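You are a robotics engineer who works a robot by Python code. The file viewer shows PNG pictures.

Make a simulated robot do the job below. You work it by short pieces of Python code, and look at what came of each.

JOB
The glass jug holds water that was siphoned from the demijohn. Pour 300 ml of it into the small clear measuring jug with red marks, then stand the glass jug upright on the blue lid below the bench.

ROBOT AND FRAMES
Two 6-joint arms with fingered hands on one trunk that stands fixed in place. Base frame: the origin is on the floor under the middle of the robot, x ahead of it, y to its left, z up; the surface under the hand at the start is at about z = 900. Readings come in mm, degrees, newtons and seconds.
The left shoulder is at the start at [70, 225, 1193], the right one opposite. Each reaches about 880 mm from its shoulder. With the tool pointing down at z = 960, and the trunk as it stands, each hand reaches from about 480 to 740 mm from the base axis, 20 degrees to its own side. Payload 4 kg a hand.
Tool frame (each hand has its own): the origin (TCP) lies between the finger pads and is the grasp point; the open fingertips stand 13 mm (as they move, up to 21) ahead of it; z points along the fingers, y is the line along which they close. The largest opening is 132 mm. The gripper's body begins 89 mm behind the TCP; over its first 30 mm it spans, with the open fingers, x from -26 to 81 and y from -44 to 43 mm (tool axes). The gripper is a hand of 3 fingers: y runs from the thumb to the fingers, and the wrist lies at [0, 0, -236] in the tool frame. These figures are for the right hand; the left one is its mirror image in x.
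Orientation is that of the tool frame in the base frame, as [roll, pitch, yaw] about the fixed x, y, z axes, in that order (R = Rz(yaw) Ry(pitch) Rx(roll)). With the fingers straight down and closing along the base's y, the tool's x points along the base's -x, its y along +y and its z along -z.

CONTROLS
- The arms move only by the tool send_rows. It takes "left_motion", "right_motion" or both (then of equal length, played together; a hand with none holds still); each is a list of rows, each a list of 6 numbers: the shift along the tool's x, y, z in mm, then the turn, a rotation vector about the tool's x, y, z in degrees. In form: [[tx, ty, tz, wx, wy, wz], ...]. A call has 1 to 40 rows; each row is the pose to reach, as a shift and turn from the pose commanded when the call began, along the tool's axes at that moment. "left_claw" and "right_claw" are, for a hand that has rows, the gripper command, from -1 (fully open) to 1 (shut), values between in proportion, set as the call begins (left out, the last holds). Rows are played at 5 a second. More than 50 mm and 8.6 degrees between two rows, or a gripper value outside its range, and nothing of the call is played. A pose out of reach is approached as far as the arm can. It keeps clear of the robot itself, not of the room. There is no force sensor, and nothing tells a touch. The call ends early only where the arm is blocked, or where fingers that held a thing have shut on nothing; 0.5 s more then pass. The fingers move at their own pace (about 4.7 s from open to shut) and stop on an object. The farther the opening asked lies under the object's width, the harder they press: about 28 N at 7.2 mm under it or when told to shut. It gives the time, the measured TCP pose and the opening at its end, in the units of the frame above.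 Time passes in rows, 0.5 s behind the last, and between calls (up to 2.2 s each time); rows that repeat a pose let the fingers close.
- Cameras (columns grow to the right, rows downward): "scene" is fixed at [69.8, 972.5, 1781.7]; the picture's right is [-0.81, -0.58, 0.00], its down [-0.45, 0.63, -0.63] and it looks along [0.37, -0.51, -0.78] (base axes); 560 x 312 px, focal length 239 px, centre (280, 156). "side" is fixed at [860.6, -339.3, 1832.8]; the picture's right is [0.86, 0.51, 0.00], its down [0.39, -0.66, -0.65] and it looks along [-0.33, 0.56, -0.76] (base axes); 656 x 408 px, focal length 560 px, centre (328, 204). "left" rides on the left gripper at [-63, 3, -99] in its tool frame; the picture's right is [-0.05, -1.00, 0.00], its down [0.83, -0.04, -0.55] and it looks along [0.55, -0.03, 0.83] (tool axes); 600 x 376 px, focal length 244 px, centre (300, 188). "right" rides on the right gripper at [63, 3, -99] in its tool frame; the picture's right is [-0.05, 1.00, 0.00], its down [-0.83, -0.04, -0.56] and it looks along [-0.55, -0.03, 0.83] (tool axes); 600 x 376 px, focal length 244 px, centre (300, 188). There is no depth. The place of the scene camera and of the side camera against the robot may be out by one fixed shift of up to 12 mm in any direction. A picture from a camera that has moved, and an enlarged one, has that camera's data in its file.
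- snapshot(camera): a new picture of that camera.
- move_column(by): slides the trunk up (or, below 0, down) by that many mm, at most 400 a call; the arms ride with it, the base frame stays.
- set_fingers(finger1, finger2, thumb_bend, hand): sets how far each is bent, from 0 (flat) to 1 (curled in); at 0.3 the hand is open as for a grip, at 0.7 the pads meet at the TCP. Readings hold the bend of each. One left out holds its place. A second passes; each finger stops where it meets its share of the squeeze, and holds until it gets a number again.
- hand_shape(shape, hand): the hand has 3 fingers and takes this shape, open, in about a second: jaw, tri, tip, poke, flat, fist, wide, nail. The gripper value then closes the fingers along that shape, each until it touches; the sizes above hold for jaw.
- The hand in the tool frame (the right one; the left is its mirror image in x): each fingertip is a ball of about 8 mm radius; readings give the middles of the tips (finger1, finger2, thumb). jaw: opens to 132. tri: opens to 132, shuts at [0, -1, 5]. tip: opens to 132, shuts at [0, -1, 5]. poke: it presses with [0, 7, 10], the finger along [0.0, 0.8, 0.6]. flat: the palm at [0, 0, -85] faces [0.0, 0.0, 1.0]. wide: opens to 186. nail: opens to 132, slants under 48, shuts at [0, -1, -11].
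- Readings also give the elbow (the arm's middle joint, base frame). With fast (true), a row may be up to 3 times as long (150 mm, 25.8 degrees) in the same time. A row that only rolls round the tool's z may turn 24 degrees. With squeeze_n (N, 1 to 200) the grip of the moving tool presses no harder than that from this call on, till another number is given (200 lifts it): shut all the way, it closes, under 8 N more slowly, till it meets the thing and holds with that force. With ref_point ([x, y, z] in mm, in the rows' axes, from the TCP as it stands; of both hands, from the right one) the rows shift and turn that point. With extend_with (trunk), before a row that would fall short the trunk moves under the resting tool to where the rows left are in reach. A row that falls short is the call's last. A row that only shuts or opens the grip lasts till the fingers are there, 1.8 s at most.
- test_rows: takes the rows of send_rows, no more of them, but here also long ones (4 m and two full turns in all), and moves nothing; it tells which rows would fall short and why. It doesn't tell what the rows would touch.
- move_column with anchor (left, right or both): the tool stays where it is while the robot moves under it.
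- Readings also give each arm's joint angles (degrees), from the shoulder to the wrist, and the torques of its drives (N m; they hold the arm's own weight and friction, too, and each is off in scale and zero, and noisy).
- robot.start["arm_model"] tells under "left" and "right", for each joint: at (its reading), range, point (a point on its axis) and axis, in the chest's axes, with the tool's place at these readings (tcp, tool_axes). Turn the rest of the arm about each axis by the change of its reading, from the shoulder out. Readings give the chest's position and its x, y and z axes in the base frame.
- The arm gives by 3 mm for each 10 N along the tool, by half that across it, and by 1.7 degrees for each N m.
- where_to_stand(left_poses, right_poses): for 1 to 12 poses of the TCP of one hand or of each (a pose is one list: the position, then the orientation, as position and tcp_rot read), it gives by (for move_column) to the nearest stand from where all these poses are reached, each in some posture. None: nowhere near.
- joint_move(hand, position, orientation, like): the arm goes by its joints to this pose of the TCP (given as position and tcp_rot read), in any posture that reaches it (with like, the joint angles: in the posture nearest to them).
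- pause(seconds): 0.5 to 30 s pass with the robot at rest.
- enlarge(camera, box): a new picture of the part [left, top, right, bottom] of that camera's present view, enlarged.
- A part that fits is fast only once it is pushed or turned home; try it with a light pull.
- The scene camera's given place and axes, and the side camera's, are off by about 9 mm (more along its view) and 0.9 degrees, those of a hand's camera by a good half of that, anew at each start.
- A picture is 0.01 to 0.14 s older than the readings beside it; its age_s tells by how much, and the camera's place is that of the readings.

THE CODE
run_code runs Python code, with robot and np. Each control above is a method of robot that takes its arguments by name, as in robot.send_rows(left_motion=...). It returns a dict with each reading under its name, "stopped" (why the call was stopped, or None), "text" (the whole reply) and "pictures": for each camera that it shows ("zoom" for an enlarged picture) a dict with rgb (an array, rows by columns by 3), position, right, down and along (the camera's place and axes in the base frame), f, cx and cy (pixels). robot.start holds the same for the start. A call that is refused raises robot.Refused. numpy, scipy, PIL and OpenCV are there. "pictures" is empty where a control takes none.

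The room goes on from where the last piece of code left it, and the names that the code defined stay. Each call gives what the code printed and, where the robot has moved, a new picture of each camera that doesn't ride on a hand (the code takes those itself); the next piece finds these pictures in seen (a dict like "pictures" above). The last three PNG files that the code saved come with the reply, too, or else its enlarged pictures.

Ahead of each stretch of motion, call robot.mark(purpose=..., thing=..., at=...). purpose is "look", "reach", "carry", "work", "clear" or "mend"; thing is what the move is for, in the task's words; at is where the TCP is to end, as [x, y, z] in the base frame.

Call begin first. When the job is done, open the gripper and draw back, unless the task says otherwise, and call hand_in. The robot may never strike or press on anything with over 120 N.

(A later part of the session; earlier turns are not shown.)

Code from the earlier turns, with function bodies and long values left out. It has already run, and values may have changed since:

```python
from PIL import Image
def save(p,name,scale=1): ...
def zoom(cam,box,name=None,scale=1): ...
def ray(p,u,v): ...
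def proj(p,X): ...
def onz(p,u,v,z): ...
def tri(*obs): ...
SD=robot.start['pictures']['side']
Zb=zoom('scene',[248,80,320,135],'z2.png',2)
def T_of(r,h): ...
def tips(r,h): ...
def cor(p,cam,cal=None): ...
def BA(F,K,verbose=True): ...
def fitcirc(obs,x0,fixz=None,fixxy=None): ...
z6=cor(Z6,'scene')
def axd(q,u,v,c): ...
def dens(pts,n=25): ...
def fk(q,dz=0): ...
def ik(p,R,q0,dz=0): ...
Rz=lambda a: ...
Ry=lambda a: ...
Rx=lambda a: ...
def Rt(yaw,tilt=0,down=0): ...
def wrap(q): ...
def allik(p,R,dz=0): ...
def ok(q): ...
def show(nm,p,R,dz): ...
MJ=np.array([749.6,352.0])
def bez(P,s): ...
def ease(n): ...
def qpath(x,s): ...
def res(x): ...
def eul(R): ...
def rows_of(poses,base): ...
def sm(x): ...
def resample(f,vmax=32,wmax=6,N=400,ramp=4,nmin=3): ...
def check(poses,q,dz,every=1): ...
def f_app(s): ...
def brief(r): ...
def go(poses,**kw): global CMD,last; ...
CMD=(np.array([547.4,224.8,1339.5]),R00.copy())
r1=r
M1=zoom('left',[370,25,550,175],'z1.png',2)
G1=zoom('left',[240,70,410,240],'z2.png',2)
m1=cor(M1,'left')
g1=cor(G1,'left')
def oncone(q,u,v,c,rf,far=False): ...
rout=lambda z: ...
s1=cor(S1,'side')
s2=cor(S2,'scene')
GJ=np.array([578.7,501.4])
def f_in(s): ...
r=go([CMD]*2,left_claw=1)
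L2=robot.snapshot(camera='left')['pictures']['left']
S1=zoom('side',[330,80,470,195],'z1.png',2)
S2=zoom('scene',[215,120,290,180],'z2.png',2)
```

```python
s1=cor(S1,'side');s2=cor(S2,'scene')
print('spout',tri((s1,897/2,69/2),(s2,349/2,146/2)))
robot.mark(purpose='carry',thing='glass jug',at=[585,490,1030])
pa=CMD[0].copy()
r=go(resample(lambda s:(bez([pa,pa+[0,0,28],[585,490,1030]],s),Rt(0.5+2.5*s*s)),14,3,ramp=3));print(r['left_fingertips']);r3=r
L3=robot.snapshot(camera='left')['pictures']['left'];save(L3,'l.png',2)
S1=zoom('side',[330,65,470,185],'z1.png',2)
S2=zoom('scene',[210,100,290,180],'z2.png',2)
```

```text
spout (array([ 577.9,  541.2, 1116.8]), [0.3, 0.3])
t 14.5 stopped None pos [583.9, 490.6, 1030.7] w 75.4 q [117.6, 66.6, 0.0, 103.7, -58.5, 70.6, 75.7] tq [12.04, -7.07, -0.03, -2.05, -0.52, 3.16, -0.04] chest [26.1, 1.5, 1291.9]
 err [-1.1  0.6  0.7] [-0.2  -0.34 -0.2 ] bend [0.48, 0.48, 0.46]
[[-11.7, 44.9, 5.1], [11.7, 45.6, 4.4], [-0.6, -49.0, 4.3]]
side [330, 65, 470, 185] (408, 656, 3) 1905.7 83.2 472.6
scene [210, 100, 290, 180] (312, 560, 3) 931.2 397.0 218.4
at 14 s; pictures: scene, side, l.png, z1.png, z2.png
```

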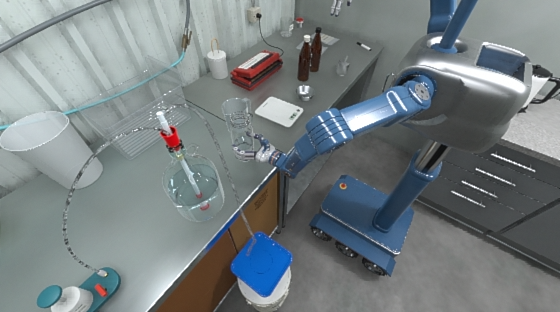

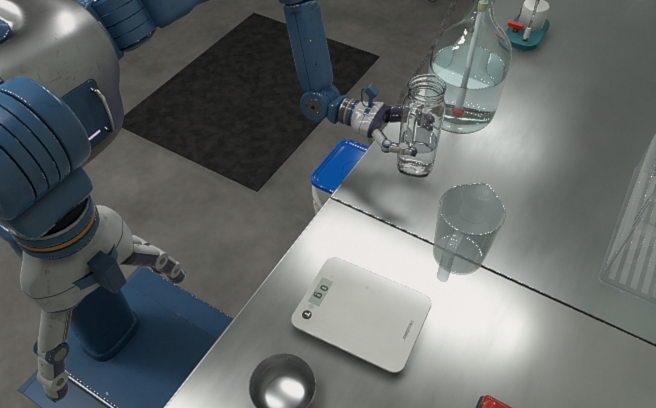

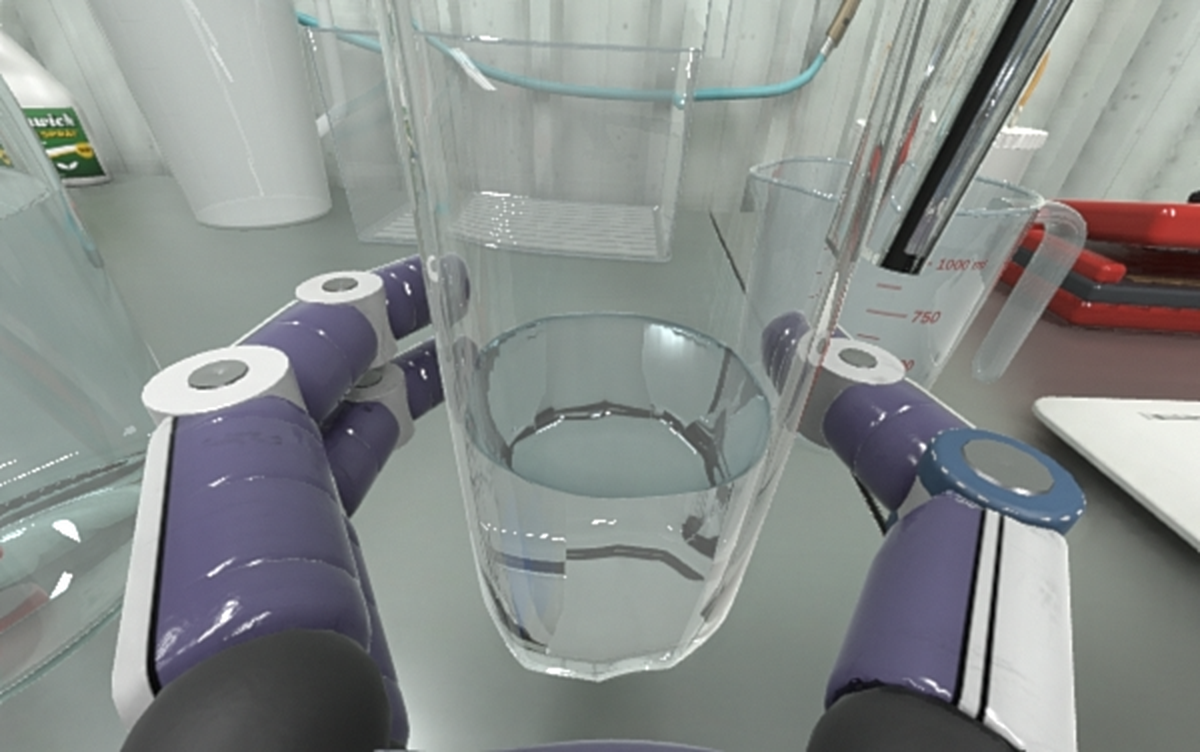

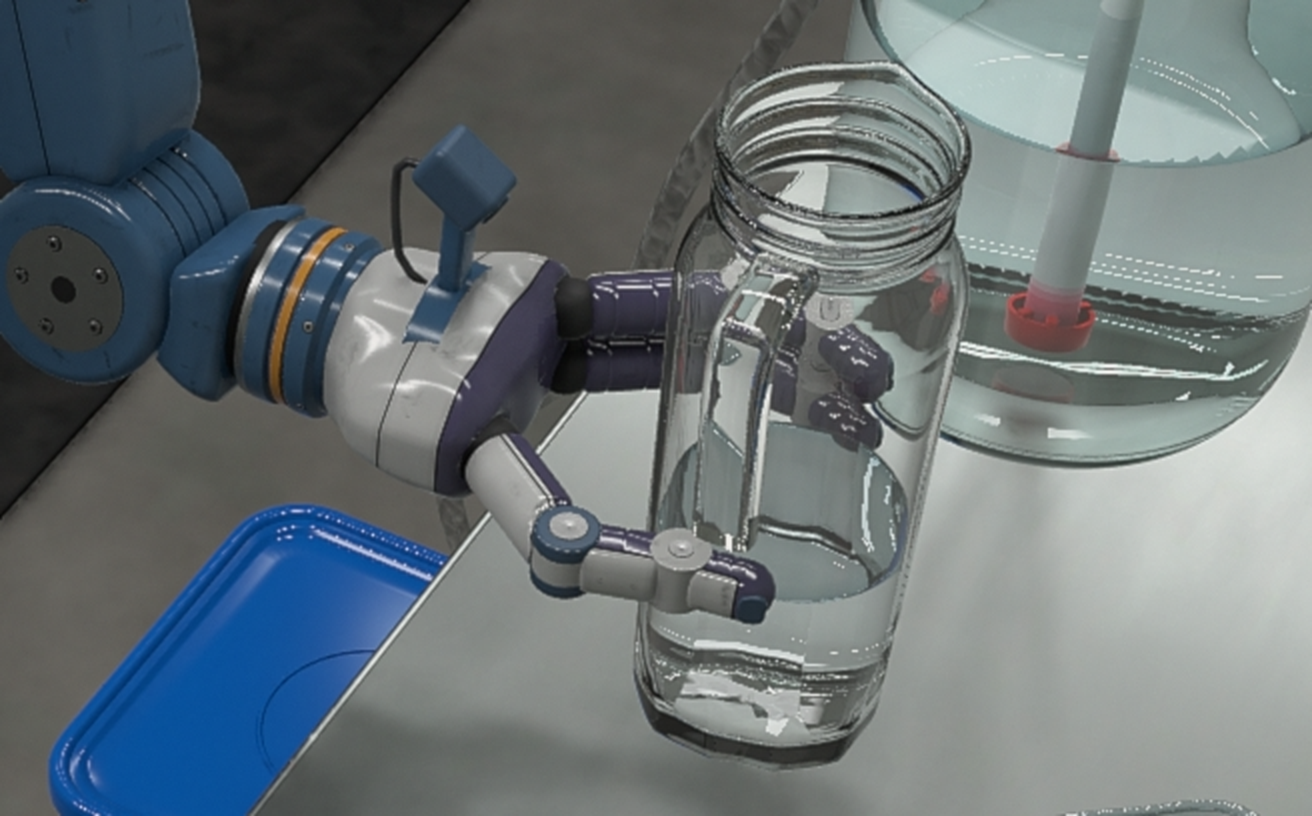

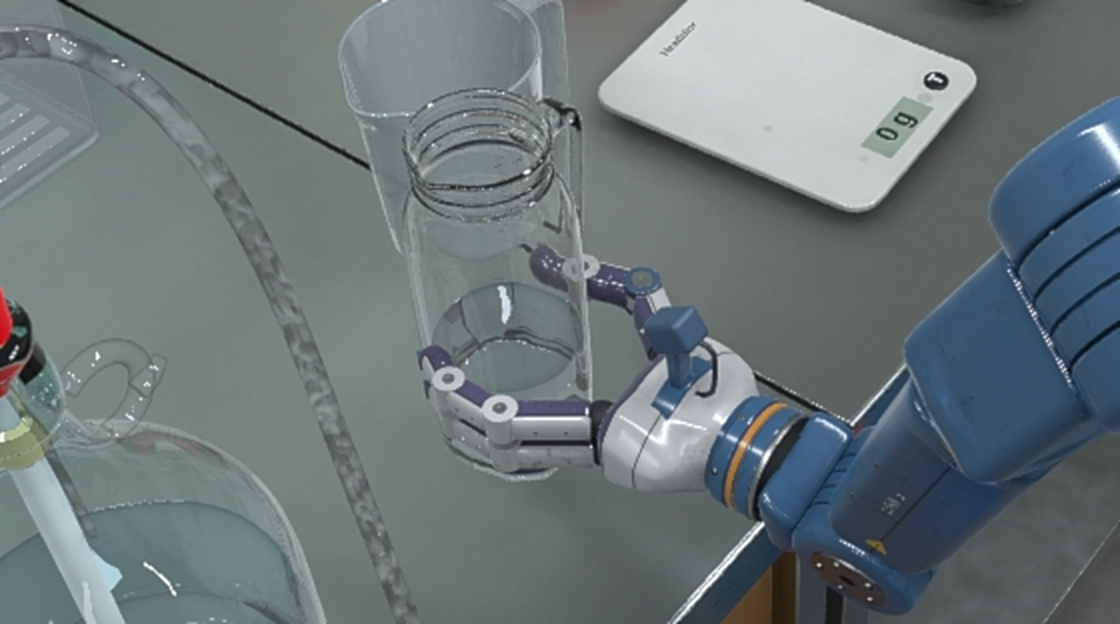

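```python
s1=cor(S1,'side');s2=cor(S2,'scene')
sp=tri((s1,893/2,66/2),(s2,424/2,186/2));p3,R3=T_of(r3,'left');print(sp,(R3.T@(sp[0]-p3)).round(1),(CMD[1].T@(sp[0]-CMD[0])).round(1))
LIP=np.array([-131,39,-3.])
g=np.mgrid[-45:45.1:1.5,-45:45.1:1.5,8.75:217:1.5].reshape(3,-1).T
rr=np.interp(g[:,2],[8,16,76,168,178,187,217],[34,37.5,39,40.5,38,33,33]);VOX=g[np.hypot(g[:,0],g[:,1])<rr]
def cap(t,ry=37):
    a=np.radians(t);h=VOX[:,2]*np.cos(a)-VOX[:,1]*np.sin(a);return (h<217*np.cos(a)-ry*np.sin(a)).sum()*1.5**3/1000
print([(t,round(cap(t)),round(cap(t,33))) for t in (60,65,70,72,74,76,78,80,82,84,86,88,90,92)])
# point clouds
th=np.linspace(0,2*np.pi,36,endpoint=False)
JUG=np.array([[86-z,r_*np.cos(a),r_*np.sin(a)-2] for z,r_ in [(z,44) for z in range(0,176,12)]+[(187,37),(200,37),(217,39)] for a in th]+[[86-z,-67,0] for z in range(110,205,10)])
HAND=np.array([[x,y,z] for x in (-26,0,26) for y,z in [(55,12),(62,-10),(68,-25),(68,-40),(66,-55),(55,-80),(44,-100),(44,-130),(-44,-130),(-44,-100),(-66,-55),(-68,-25),(-58,12)]]+[[x,y,z] for x in (-82,60) for y in (-16,30) for z in (-90,-135)]+[[42*np.cos(a),42*np.sin(a),z] for a in th[::3] for z in (-160,-200,-236,-275)])
BODY=np.vstack([JUG,HAND])
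from scipy.spatial import cKDTree
MC=np.array([[MJ[0]+(rout(z)+1.5)*np.cos(a),MJ[1]+(rout(z)+1.5)*np.sin(a),z] for z in np.linspace(900,1045,20) for a in np.linspace(0,6.283,72)]+[[750+x,y,1038] for x in (-11,0,11) for y in range(255,295,5)]+[[750+x,252,z] for x in (-11,0,11) for z in range(925,1035,5)]+[[748,425,1044]])
MT=cKDTree(MC)
def clear(p,R): return round(float(MT.query(BODY@R.T+p)[0].min()))
YAW=30;PD=Rz(YAW)[:,1]
def pour_pose(t):
    back=np.interp(t,[45,60,72,90,110],[45,32,22,18,12]);h=np.interp(t,[45,60,72,80,90,110],[52,42,31,25,18,18])
    R=Rt(YAW,t);return np.r_[MJ,1044+h]-back*PD-R@LIP,R
for t in (45,55,60,66,72,76,80,85,90,100): print(t,pour_pose(t)[0].round(),clear(*pour_pose(t)))
pa=CMD[0].copy();pe=pour_pose(62)[0]
def f_carry(s):
    p=bez([pa,[595,400,1090],[620,140,1110],[835,160,1075],pe],s)
    return p,Rt(3+(YAW-3)*sm(s*s*.4+s*.6),62*np.clip((s-.5)/.5,0,1)**1.5)
CAR=resample(f_carry,28,5,ramp=5);print(len(CAR),[clear(*x) for x in CAR])
check(CAR,r3['left_joint angles'],100,3)
print(robot.test_rows(left_motion=rows_of(CAR[:37]+[pour_pose(80),pour_pose(95),pour_pose(105)],CMD))['text'])
```

```text
(array([ 577.7,  530.6, 1160.5]), [0.2, 0.2]) [-130.    39.8   -3.5] [-130.5   40.9   -5.2]
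[(60, 675, 705), (65, 602, 640), (70, 499, 546), (72, 444, 496), (74, 387, 441), (76, 328, 382), (78, 271, 324), (80, 214, 266), (82, 161, 210), (84, 112, 157), (86, 68, 108), (88, 31, 65), (90, 7, 35), (92, 0, 9)]
45 [ 835.  210. 1031.] 7
55 [ 835.  210. 1046.] 14
60 [ 835.  211. 1054.] 17
66 [ 833.  213. 1063.] 14
72 [ 832.  216. 1072.] 12
76 [ 831.  217. 1078.] 12
80 [ 830.  218. 1085.] 13
85 [ 829.  221. 1093.] 13
90 [ 827.  224. 1101.] 14
100 [ 821.  235. 1123.] 21
31 [108, 104, 97, 85, 71, 57, 44, 35, 28, 24, 24, 27, 22, 12, 12, 16, 15, 19, 22, 27, 26, 26, 21, 16, 16, 18, 17, 17, 18, 17, 16]
0 [ 585.  488. 1031.] [1.   0.05 0.  ] [117.  65.   0. 104. -56.  72.  76.] 0.0 
3 [ 590.  451. 1049.] [1.   0.06 0.  ] [120.  62.   0. 110. -51.  73.  70.] 0.0 
6 [ 605.  377. 1071.] [1.   0.08 0.  ] [118.  42.   0. 119. -32.  87.  71.] 0.0 
9 [ 633.  302. 1084.] [0.99 0.13 0.  ] [117.  14.   0. 120.  -5.  94.  84.] 0.0 
12 [ 677.  238. 1088.] [0.98 0.21 0.  ] [117.  -9.   0. 111.  21.  85.  92.] 0.0 
15 [ 726.  200. 1085.] [0.95 0.3  0.  ] [114. -18.   0.  97.  36.  74.  95.] 0.0 
18 [ 768.  186. 1079.] [0.93 0.38 0.  ] [109. -19.   0.  83.  44.  68.  97.] 0.0 
21 [ 802.  185. 1072.] [0.9  0.44 0.  ] [103. -18.   0.  69.  49.  65. 100.] 0.0 
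24 [ 824.  194. 1065.] [0.88 0.48 0.  ] [ 97. -16.   0.  58.  52.  63. 107.] 0.0 
27 [ 834.  207. 1059.] [0.87 0.5  0.  ] [ 94. -15.   0.  53.  53.  62. 117.] 0.0 
30 [ 834.  211. 1057.] [0.87 0.5  0.  ] [ 94. -14.   0.  52.  52.  62. 122.] 0.0 
every row is in reach
left fingertips at the last pose, as now bent (base frame): [[819.0, 244.0, 1088.0], [831.0, 224.0, 1094.0], [812.0, 254.0, 1182.0]]
at 14 s; pictures: scene, side
```

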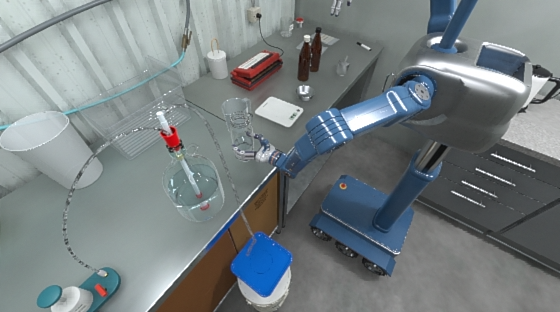

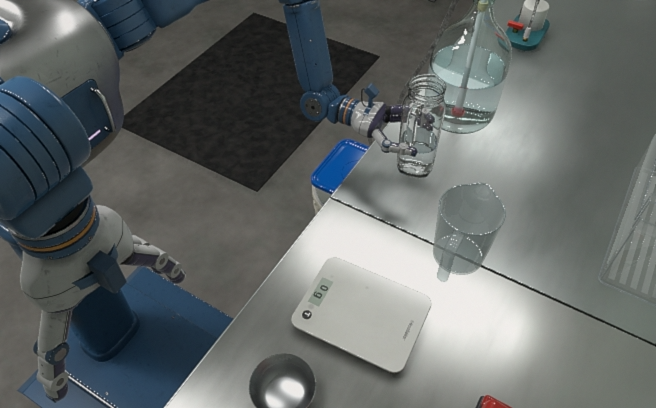

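```python
zb=cor(Zb,'scene');print('sealer',onz(zb,175/2,128/2,905).round(),onz(cor(SD,'side'),486,396,950).round())
def pour_pose(t):
    back=np.interp(t,[45,60,72,90,110],[45,30,20,16,12]);h=np.interp(t,[45,60,72,80,90,110],[62,48,34,27,20,18])
    R=Rt(YAW,t);return np.r_[MJ,1044+h]-back*PD-R@LIP,R
pe=pour_pose(62)[0]
def f_carry(s):
    p=bez([pa,[600,390,1120],[650,200,1190],[835,170,1110],pe],s)
    return p,Rt(3+(YAW-3)*sm(s*s*.2+s*.8),62*np.clip((s-.5)/.5,0,1)**1.4)
CAR=resample(f_carry,28,5,ramp=6);print(len(CAR),[clear(*x) for x in CAR])
check(CAR,r3['left_joint angles'],100,3)
print(robot.test_rows(left_motion=rows_of(CAR,CMD))['text'])
B0=zoom('scene',[216,92,262,142],'z1.png',2)
```

```text
sealer [898.  79. 905.] [901.  81. 950.]
32 [109, 105, 100, 91, 79, 65, 50, 36, 23, 13, 7, 3, 5, 9, 9, 5, 6, 16, 25, 31, 28, 28, 28, 25, 22, 17, 15, 15, 15, 15, 15, 15]
0 [ 585.  488. 1032.] [1.   0.05 0.  ] [117.  65.   0. 103. -57.  71.  76.] 0.0 
3 [ 590.  462. 1053.] [1.   0.06 0.  ] [122.  66.   0. 109. -54.  70.  70.] 0.0 
6 [ 606.  402. 1090.] [1.   0.08 0.  ] [125.  53.   0. 119. -39.  77.  65.] 0.0 
9 [ 635.  334. 1120.] [0.99 0.14 0.  ] [125.  25.   0. 122. -13.  88.  76.] 0.0 
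12 [ 679.  272. 1134.] [0.97 0.23 0.  ] [125.  -2.   0. 116.  15.  83.  89.] 0.0 
15 [ 726.  229. 1131.] [0.95 0.32 0.  ] [122. -15.   0. 103.  32.  72.  93.] 0.0 
18 [ 766.  207. 1120.] [0.92 0.39 0.  ] [116. -18.   0.  89.  43.  67.  96.] 0.0 
21 [ 798.  198. 1104.] [0.9  0.44 0.  ] [109. -18.   0.  75.  49.  64. 100.] 0.0 
24 [ 822.  200. 1086.] [0.88 0.48 0.  ] [102. -16.   0.  63.  52.  63. 107.] 0.0 
27 [ 832.  207. 1070.] [0.87 0.5  0.  ] [ 97. -15.   0.  55.  53.  62. 116.] 0.0 
30 [ 833.  213. 1063.] [0.87 0.5  0.  ] [ 95. -14.   0.  54.  52.  62. 122.] 0.0 
31 [ 833.  213. 1063.] [0.87 0.5  0.  ] [ 95. -14.   0.  54.  52.  62. 122.] 0.0 
every row is in reach
left fingertips at the last pose, as now bent (base frame): [[820.0, 243.0, 1029.0], [830.0, 225.0, 1018.0], [846.0, 195.0, 1107.0]]
scene [216, 92, 262, 142] (312, 560, 3) 1490.0 535.8 399.4
at 14 s; pictures: scene, side, z1.png
```

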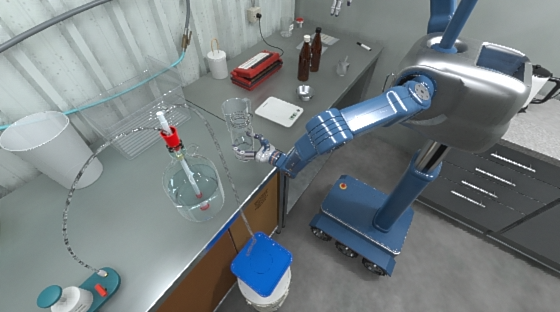

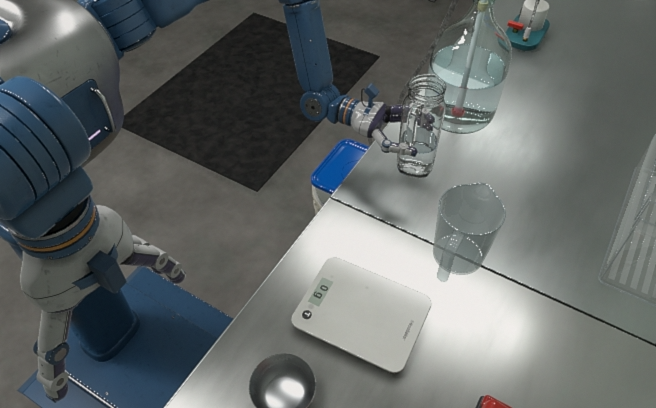

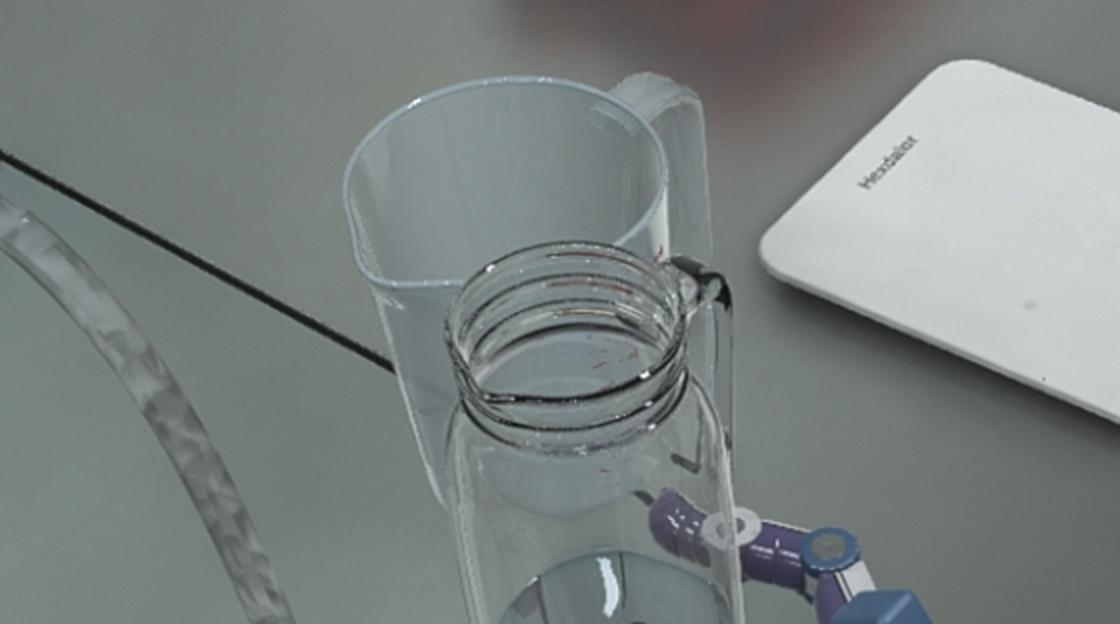

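```python
def f_carry(s):
    p=bez([pa,[600,385,1130],[640,210,1255],[835,165,1130],pe],s)
    return p,Rt(3+(YAW-3)*(1-(1-s)**1.5),62*np.clip((s-.5)/.5,0,1)**1.3)
CAR=resample(f_carry,28,5,ramp=6);cl=[clear(*x) for x in CAR];print(len(CAR),cl)
check(CAR,r3['left_joint angles'],100,3)
tx=robot.test_rows(left_motion=rows_of(CAR,CMD))['text'];print(tx)
if min(cl)>=14 and min(cl[:22])>=24 and tx.startswith('every row'):
    robot.mark(purpose='carry',thing='glass jug',at=pe.round().tolist())
    r=go(CAR);r4=r
    L4=robot.snapshot(camera='left')['pictures']['left'];save(L4,'l.png',2)
    S1=zoom('side',[400,160,560,320],'z1.png',2)
    S2=zoom('scene',[205,55,285,142],'z2.png',2)
```

```text
33 [109, 105, 100, 93, 83, 71, 58, 45, 34, 23, 21, 25, 31, 35, 37, 38, 34, 28, 29, 35, 45, 45, 40, 38, 34, 32, 22, 18, 15, 16, 16, 15, 15]
0 [ 585.  488. 1031.] [1.   0.05 0.  ] [117.  65.   0. 104. -56.  72.  76.] 0.0 
3 [ 589.  465. 1053.] [1.   0.09 0.  ] [122.  65.   0. 110. -51.  71.  69.] 0.0 
6 [ 601.  413. 1095.] [0.99 0.16 0.  ] [126.  53.   0. 120. -34.  80.  63.] 0.0 
9 [ 624.  352. 1135.] [0.97 0.24 0.  ] [128.  26.   0. 125.  -7.  89.  75.] 0.0 
12 [ 661.  290. 1162.] [0.95 0.31 0.  ] [130.  -3.   0. 121.  21.  82.  89.] 0.0 
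15 [ 710.  240. 1165.] [0.93 0.38 0.  ] [128. -17.   0. 108.  38.  70.  91.] 0.0 
18 [ 751.  213. 1152.] [0.91 0.42 0.  ] [122. -20.   0.  95.  47.  65.  95.] 0.0 
21 [ 786.  200. 1131.] [0.89 0.45 0.  ] [114. -19.   0.  81.  51.  63.  99.] 0.0 
24 [ 814.  197. 1105.] [0.88 0.48 0.  ] [106. -17.   0.  68.  53.  63. 105.] 0.0 
27 [ 830.  204. 1080.] [0.87 0.49 0.  ] [ 99. -16.   0.  58.  53.  62. 113.] 0.0 
30 [ 833.  211. 1065.] [0.87 0.5  0.  ] [ 96. -14.   0.  54.  52.  62. 121.] 0.0 
32 [ 833.  213. 1063.] [0.87 0.5  0.  ] [ 95. -14.   0.  54.  52.  62. 122.] 0.0 
left hand would fall short: row 18 (row 18: the arm would meet the robot's body; short by 9.0 mm and 2.0 degrees; another posture of the arm reaches the last pose; with extend_with the robot looks for a place from which the rows are in reach)
left fingertips at the last pose, as now bent (base frame): [[820.0, 243.0, 1029.0], [830.0, 225.0, 1018.0], [846.0, 195.0, 1107.0]]
at 14 s; pictures: scene, side
```

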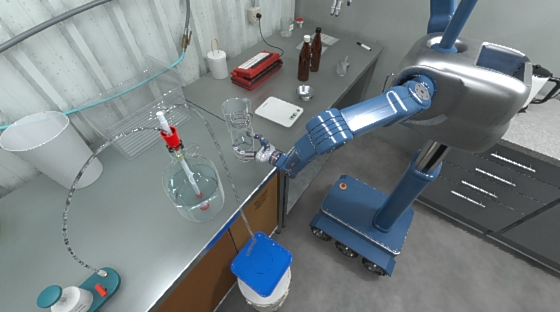

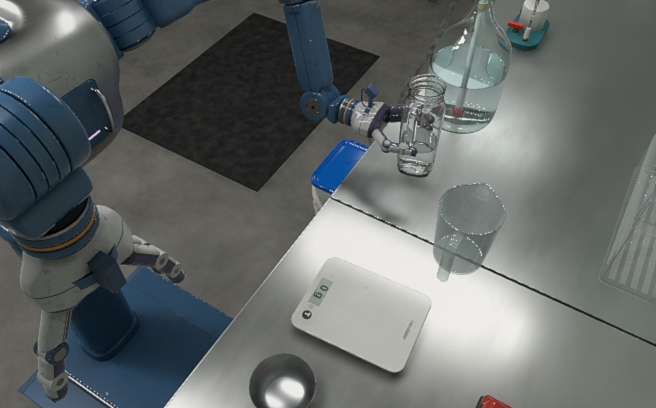

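```python
def f_carry(s):
    p=bez([pa,[598,385,1150],[645,235,1255],[835,180,1135],pe],s)
    return p,Rt(3+(YAW-3)*s,62*np.clip((s-.5)/.5,0,1)**1.3)
CAR=resample(f_carry,28,5,ramp=6);cl=[clear(*x) for x in CAR];print(len(CAR),cl)
check(CAR,r3['left_joint angles'],100,3)
tx=robot.test_rows(left_motion=rows_of(CAR,CMD))['text'];print(tx)
if min(cl)>=14 and min(cl[:22])>=24 and tx.startswith('every row'):
    robot.mark(purpose='carry',thing='glass jug',at=pe.round().tolist())
    r=go(CAR);r4=r
    L4=robot.snapshot(camera='left')['pictures']['left'];save(L4,'l.png',2)
    S1=zoom('side',[400,160,560,320],'z1.png',2)
    S2=zoom('scene',[205,55,285,142],'z2.png',2)
```

```text
32 [109, 106, 101, 94, 84, 71, 57, 44, 31, 25, 29, 36, 40, 42, 39, 36, 33, 26, 25, 35, 44, 35, 30, 31, 27, 21, 14, 13, 14, 15, 15, 15]
0 [ 585.  489. 1032.] [1.   0.05 0.  ] [117.  65.   0. 104. -57.  71.  76.] 0.0 
3 [ 589.  466. 1056.] [1.   0.08 0.  ] [123.  67.   0. 110. -53.  69.  68.] 0.0 
6 [ 601.  414. 1105.] [0.99 0.13 0.  ] [130.  58.   0. 121. -38.  75.  60.] 0.0 
9 [ 628.  352. 1148.] [0.98 0.19 0.  ] [131.  30.   0. 126. -12.  86.  72.] 0.0 
12 [ 673.  290. 1171.] [0.96 0.26 0.  ] [131.   1.   0. 120.  15.  80.  87.] 0.0 
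15 [ 722.  245. 1168.] [0.95 0.32 0.  ] [128. -13.   0. 107.  31.  70.  94.] 0.0 
18 [ 762.  221. 1151.] [0.93 0.37 0.  ] [121. -16.   0.  94.  40.  65.  99.] 0.0 
21 [ 796.  208. 1127.] [0.91 0.41 0.  ] [113. -16.   0.  80.  45.  63. 104.] 0.0 
24 [ 820.  205. 1099.] [0.89 0.45 0.  ] [105. -16.   0.  67.  49.  62. 110.] 0.0 
27 [ 832.  209. 1074.] [0.87 0.48 0.  ] [ 98. -15.   0.  57.  51.  62. 117.] 0.0 
30 [ 833.  213. 1063.] [0.87 0.5  0.  ] [ 96. -14.   0.  54.  52.  62. 122.] 0.0 
31 [ 833.  213. 1063.] [0.87 0.5  0.  ] [ 95. -14.   0.  54.  52.  62. 122.] 0.0 
every row is in reach
left fingertips at the last pose, as now bent (base frame): [[820.0, 243.0, 1029.0], [830.0, 225.0, 1018.0], [846.0, 195.0, 1107.0]]
at 14 s; pictures: scene, side
```

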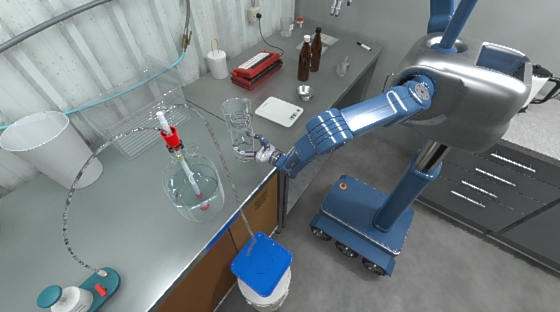

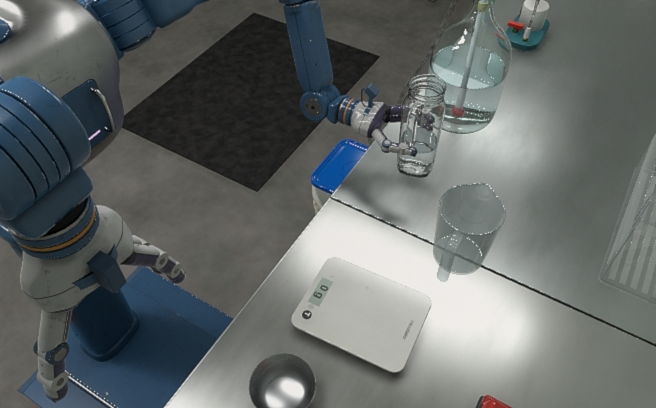

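```python
def pour_pose(t):
    back=np.interp(t,[45,60,72,90,110],[45,30,20,16,12]);h=np.interp(t,[45,60,72,80,90,110],[80,56,37,28,20,18])
    R=Rt(YAW,t);return np.r_[MJ,1044+h]-back*PD-R@LIP,R
pe=pour_pose(62)[0]
CAR=resample(f_carry,28,5,ramp=6);cl=[clear(*x) for x in CAR];print(len(CAR),cl)
assert min(cl)>=14
robot.mark(purpose='carry',thing='glass jug',at=pe.round().tolist())
r=go(CAR);r4=r
L4=robot.snapshot(camera='left')['pictures']['left'];save(L4,'l.png',2)
S1=zoom('side',[400,160,560,320],'z1.png',2)
S2=zoom('scene',[205,55,285,142],'z2.png',2)
```

```text
32 [109, 106, 101, 94, 84, 72, 58, 44, 31, 25, 29, 36, 41, 42, 39, 37, 35, 28, 26, 35, 45, 38, 32, 33, 29, 26, 17, 15, 14, 15, 15, 16]
t 22.0 stopped None pos [831.2, 213.9, 1069.7] w 76.3 q [98.3, -14.6, 0.0, 58.2, 52.3, 62.2, 123.7] tq [24.86, -0.2, 0.04, -8.51, -1.02, 2.9, 0.06] chest [26.3, 0.1, 1291.9]
 err [-2.2  1.  -0.1] [-0.22  0.18  0.04] bend [0.47, 0.47, 0.47]
side [400, 160, 560, 320] (408, 656, 3) 1429.2 -59.6 112.2
scene [205, 55, 285, 142] (312, 560, 3) 856.3 405.5 362.2
at 22 s; pictures: scene, side, l.png, z1.png, z2.png
```

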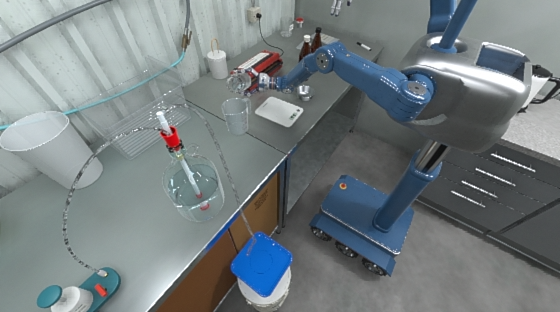

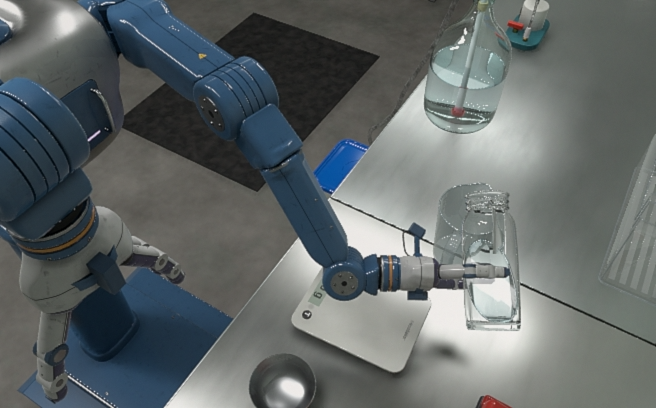

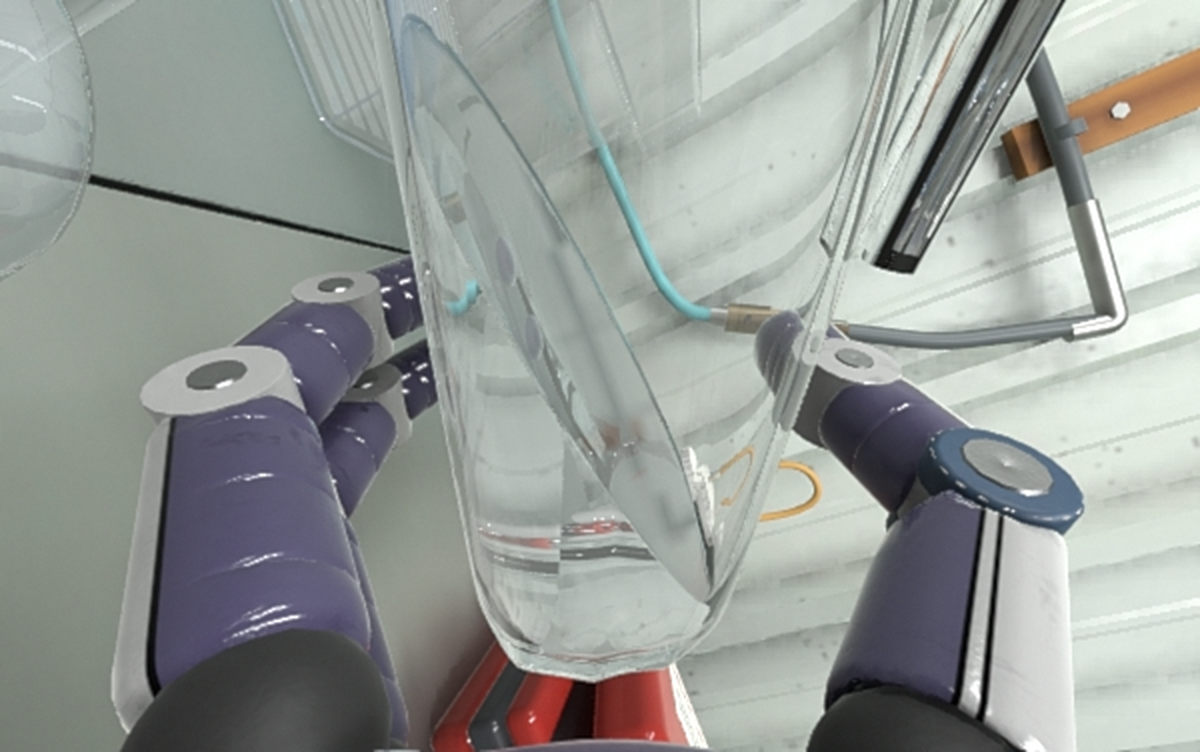

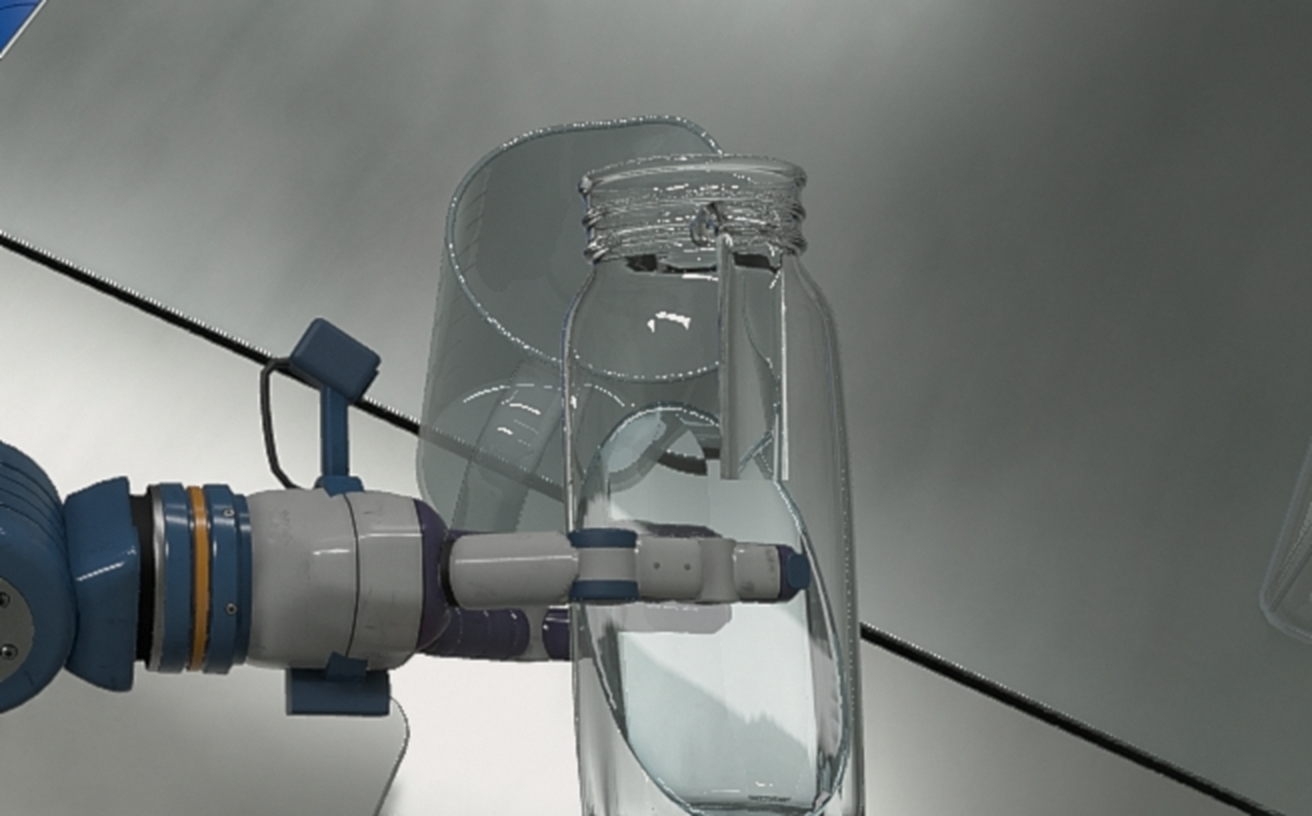

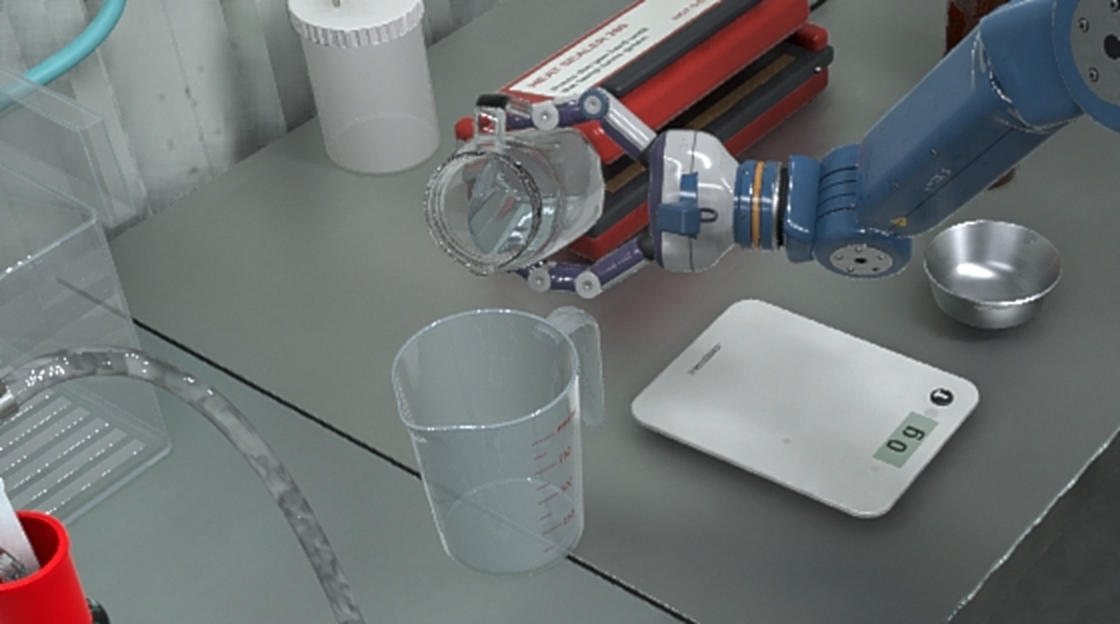

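```python
s1=cor(S1,'side');s2=cor(S2,'scene')
lip=CMD[0]+CMD[1]@LIP;print(lip.round(1),proj(s2,lip)*2,proj(s1,lip)*2)
rc=CMD[0]+CMD[1]@np.array([-131,0,-3.]);print(proj(s2,rc)*2,proj(s1,rc)*2,rc.round(1),tri((s2,483/2,209/2),(s1,693/2,176/2)))
BOX=[219,100,255,138]
E0=zoom('scene',BOX,'z1.png',2)
ER=zoom('right',[540,115,600,200],'z2.png',2)
EL=zoom('left',[0,0,150,160],'z3.png',2)
o,d=ray(cor(L4,'left'),410/2,15/2);p4,R4=T_of(r4,'left');o=R4.T@(o-p4);d=R4.T@d;W=o+d*(-3-o[2])/d[2];print('water tip',W.round(1))
a=np.radians(62);h=VOX[:,2]*np.cos(a)-VOX[:,1]*np.sin(a);print((h<(86-W[0])*np.cos(a)-39.5*np.sin(a)).sum()*1.5**3/1000,(VOX[:,2]<76.5).sum()*1.5**3/1000)
```

```text
[ 763.8  327.5 1096.8] [483.48339884 270.6685762 ] [658.43746839 213.75025692]
[482.30136861 206.82258334] [689.2782932  188.37356599] [ 772.9  311.6 1131.3] (array([ 771.2,  314.7, 1132.7]), [1.5, 1.5])
scene [219, 100, 255, 138] (312, 560, 3) 1960.5 633.1 459.8
right [540, 115, 600, 200] (376, 600, 3) 1080.4 -727.1 322.9
left [0, 0, 150, 160] (376, 600, 3) 574.0 705.0 441.8
water tip [-62.4  38.7  -3. ]
306.261 312.72075
at 22 s; pictures: z1.png, z2.png, z3.png
```

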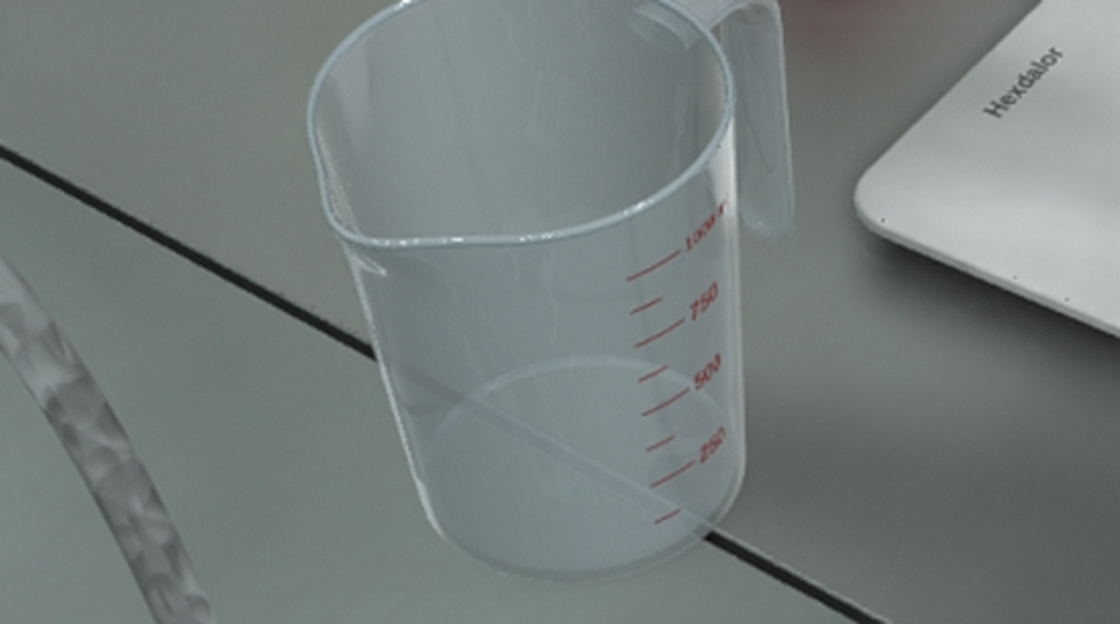

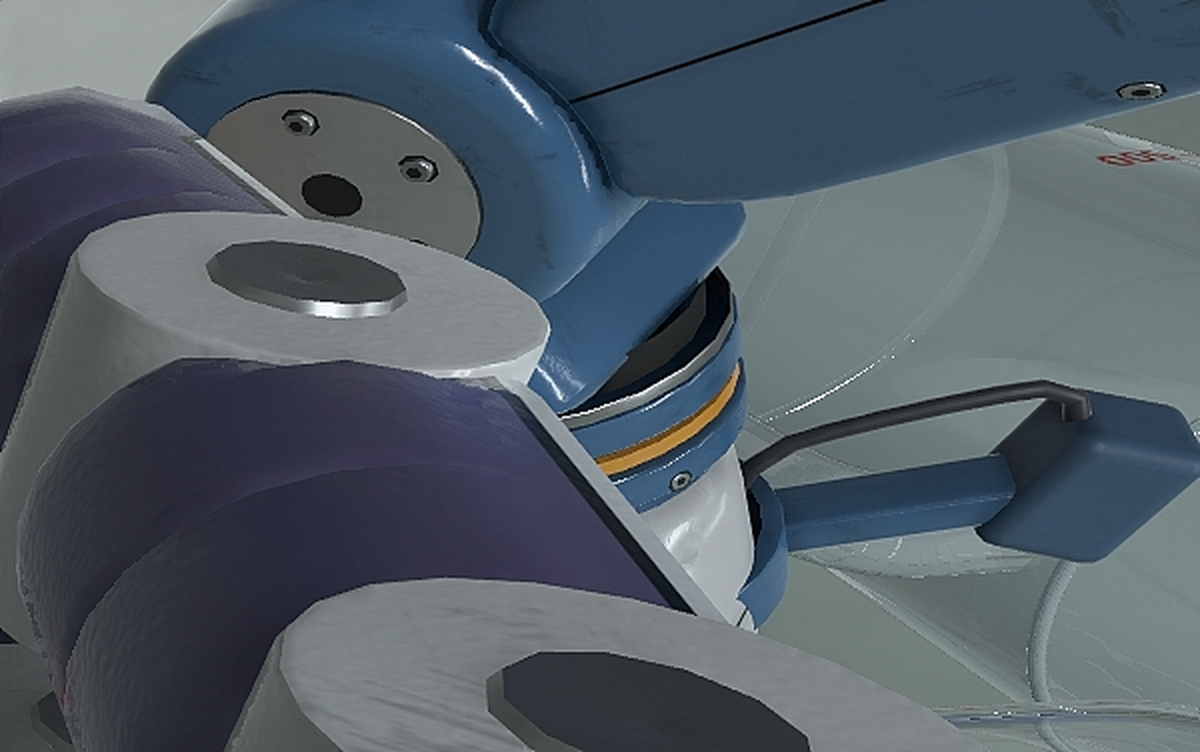

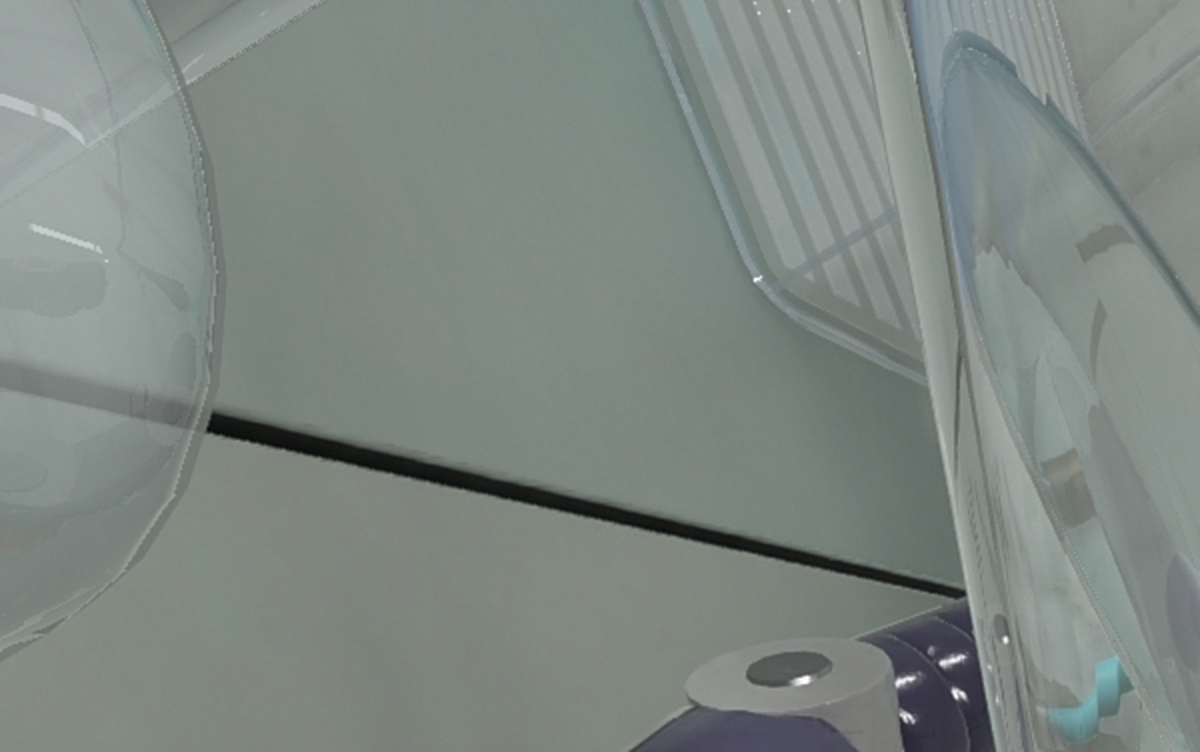

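```python
from PIL import ImageDraw
MZ=[903.8,920.3,936.2,951.6,966.3];MV=[0,125,250,375,500]
def level_pic(name='z1.png'):
    E=robot.enlarge(camera='scene',box=BOX)['pictures']['zoom']
    a=np.asarray(E['rgb']).astype(float)[130:300,180:390]
    b=np.asarray(E0['rgb']).astype(float)[130:300,180:390]
    c=np.clip((a-a.mean())*3+128,0,255).astype(np.uint8)
    Image.fromarray(c).resize((1050,850),Image.BICUBIC).save(name)
    return E
ts=[62.4,63.5,65,66.8,68.6,70.2,71.6,72.7,73.6,74.3]+list(np.linspace(74.9,83.8,20))+[84]
robot.mark(purpose='work',thing='pour water from the glass jug into the measuring jug',at=pour_pose(84)[0].round().tolist())
r=go([pour_pose(t) for t in ts]);TILT=84
S2=zoom('scene',[205,65,285,142],'z2.png',2)
E1=level_pic()
L5=robot.snapshot(camera='left')['pictures']['left'];save(L5,'l.png',2)
```

```text
t 28.4 stopped None pos [826.7, 223.3, 1092.7] w 75.3 q [103.4, -14.4, 0.0, 64.3, 51.8, 62.2, 147.4] tq [24.21, 0.54, 0.16, -8.72, -0.93, 2.74, -0.06] chest [26.2, 0.1, 1291.9]
 err [-1.3  1.2 -1.2] [0.17 0.1  0.2 ] bend [0.46, 0.46, 0.48]
scene [205, 65, 285, 142] (312, 560, 3) 967.5 421.8 368.7
at 31 s; pictures: scene, side, z2.png, z1.png, l.png
```

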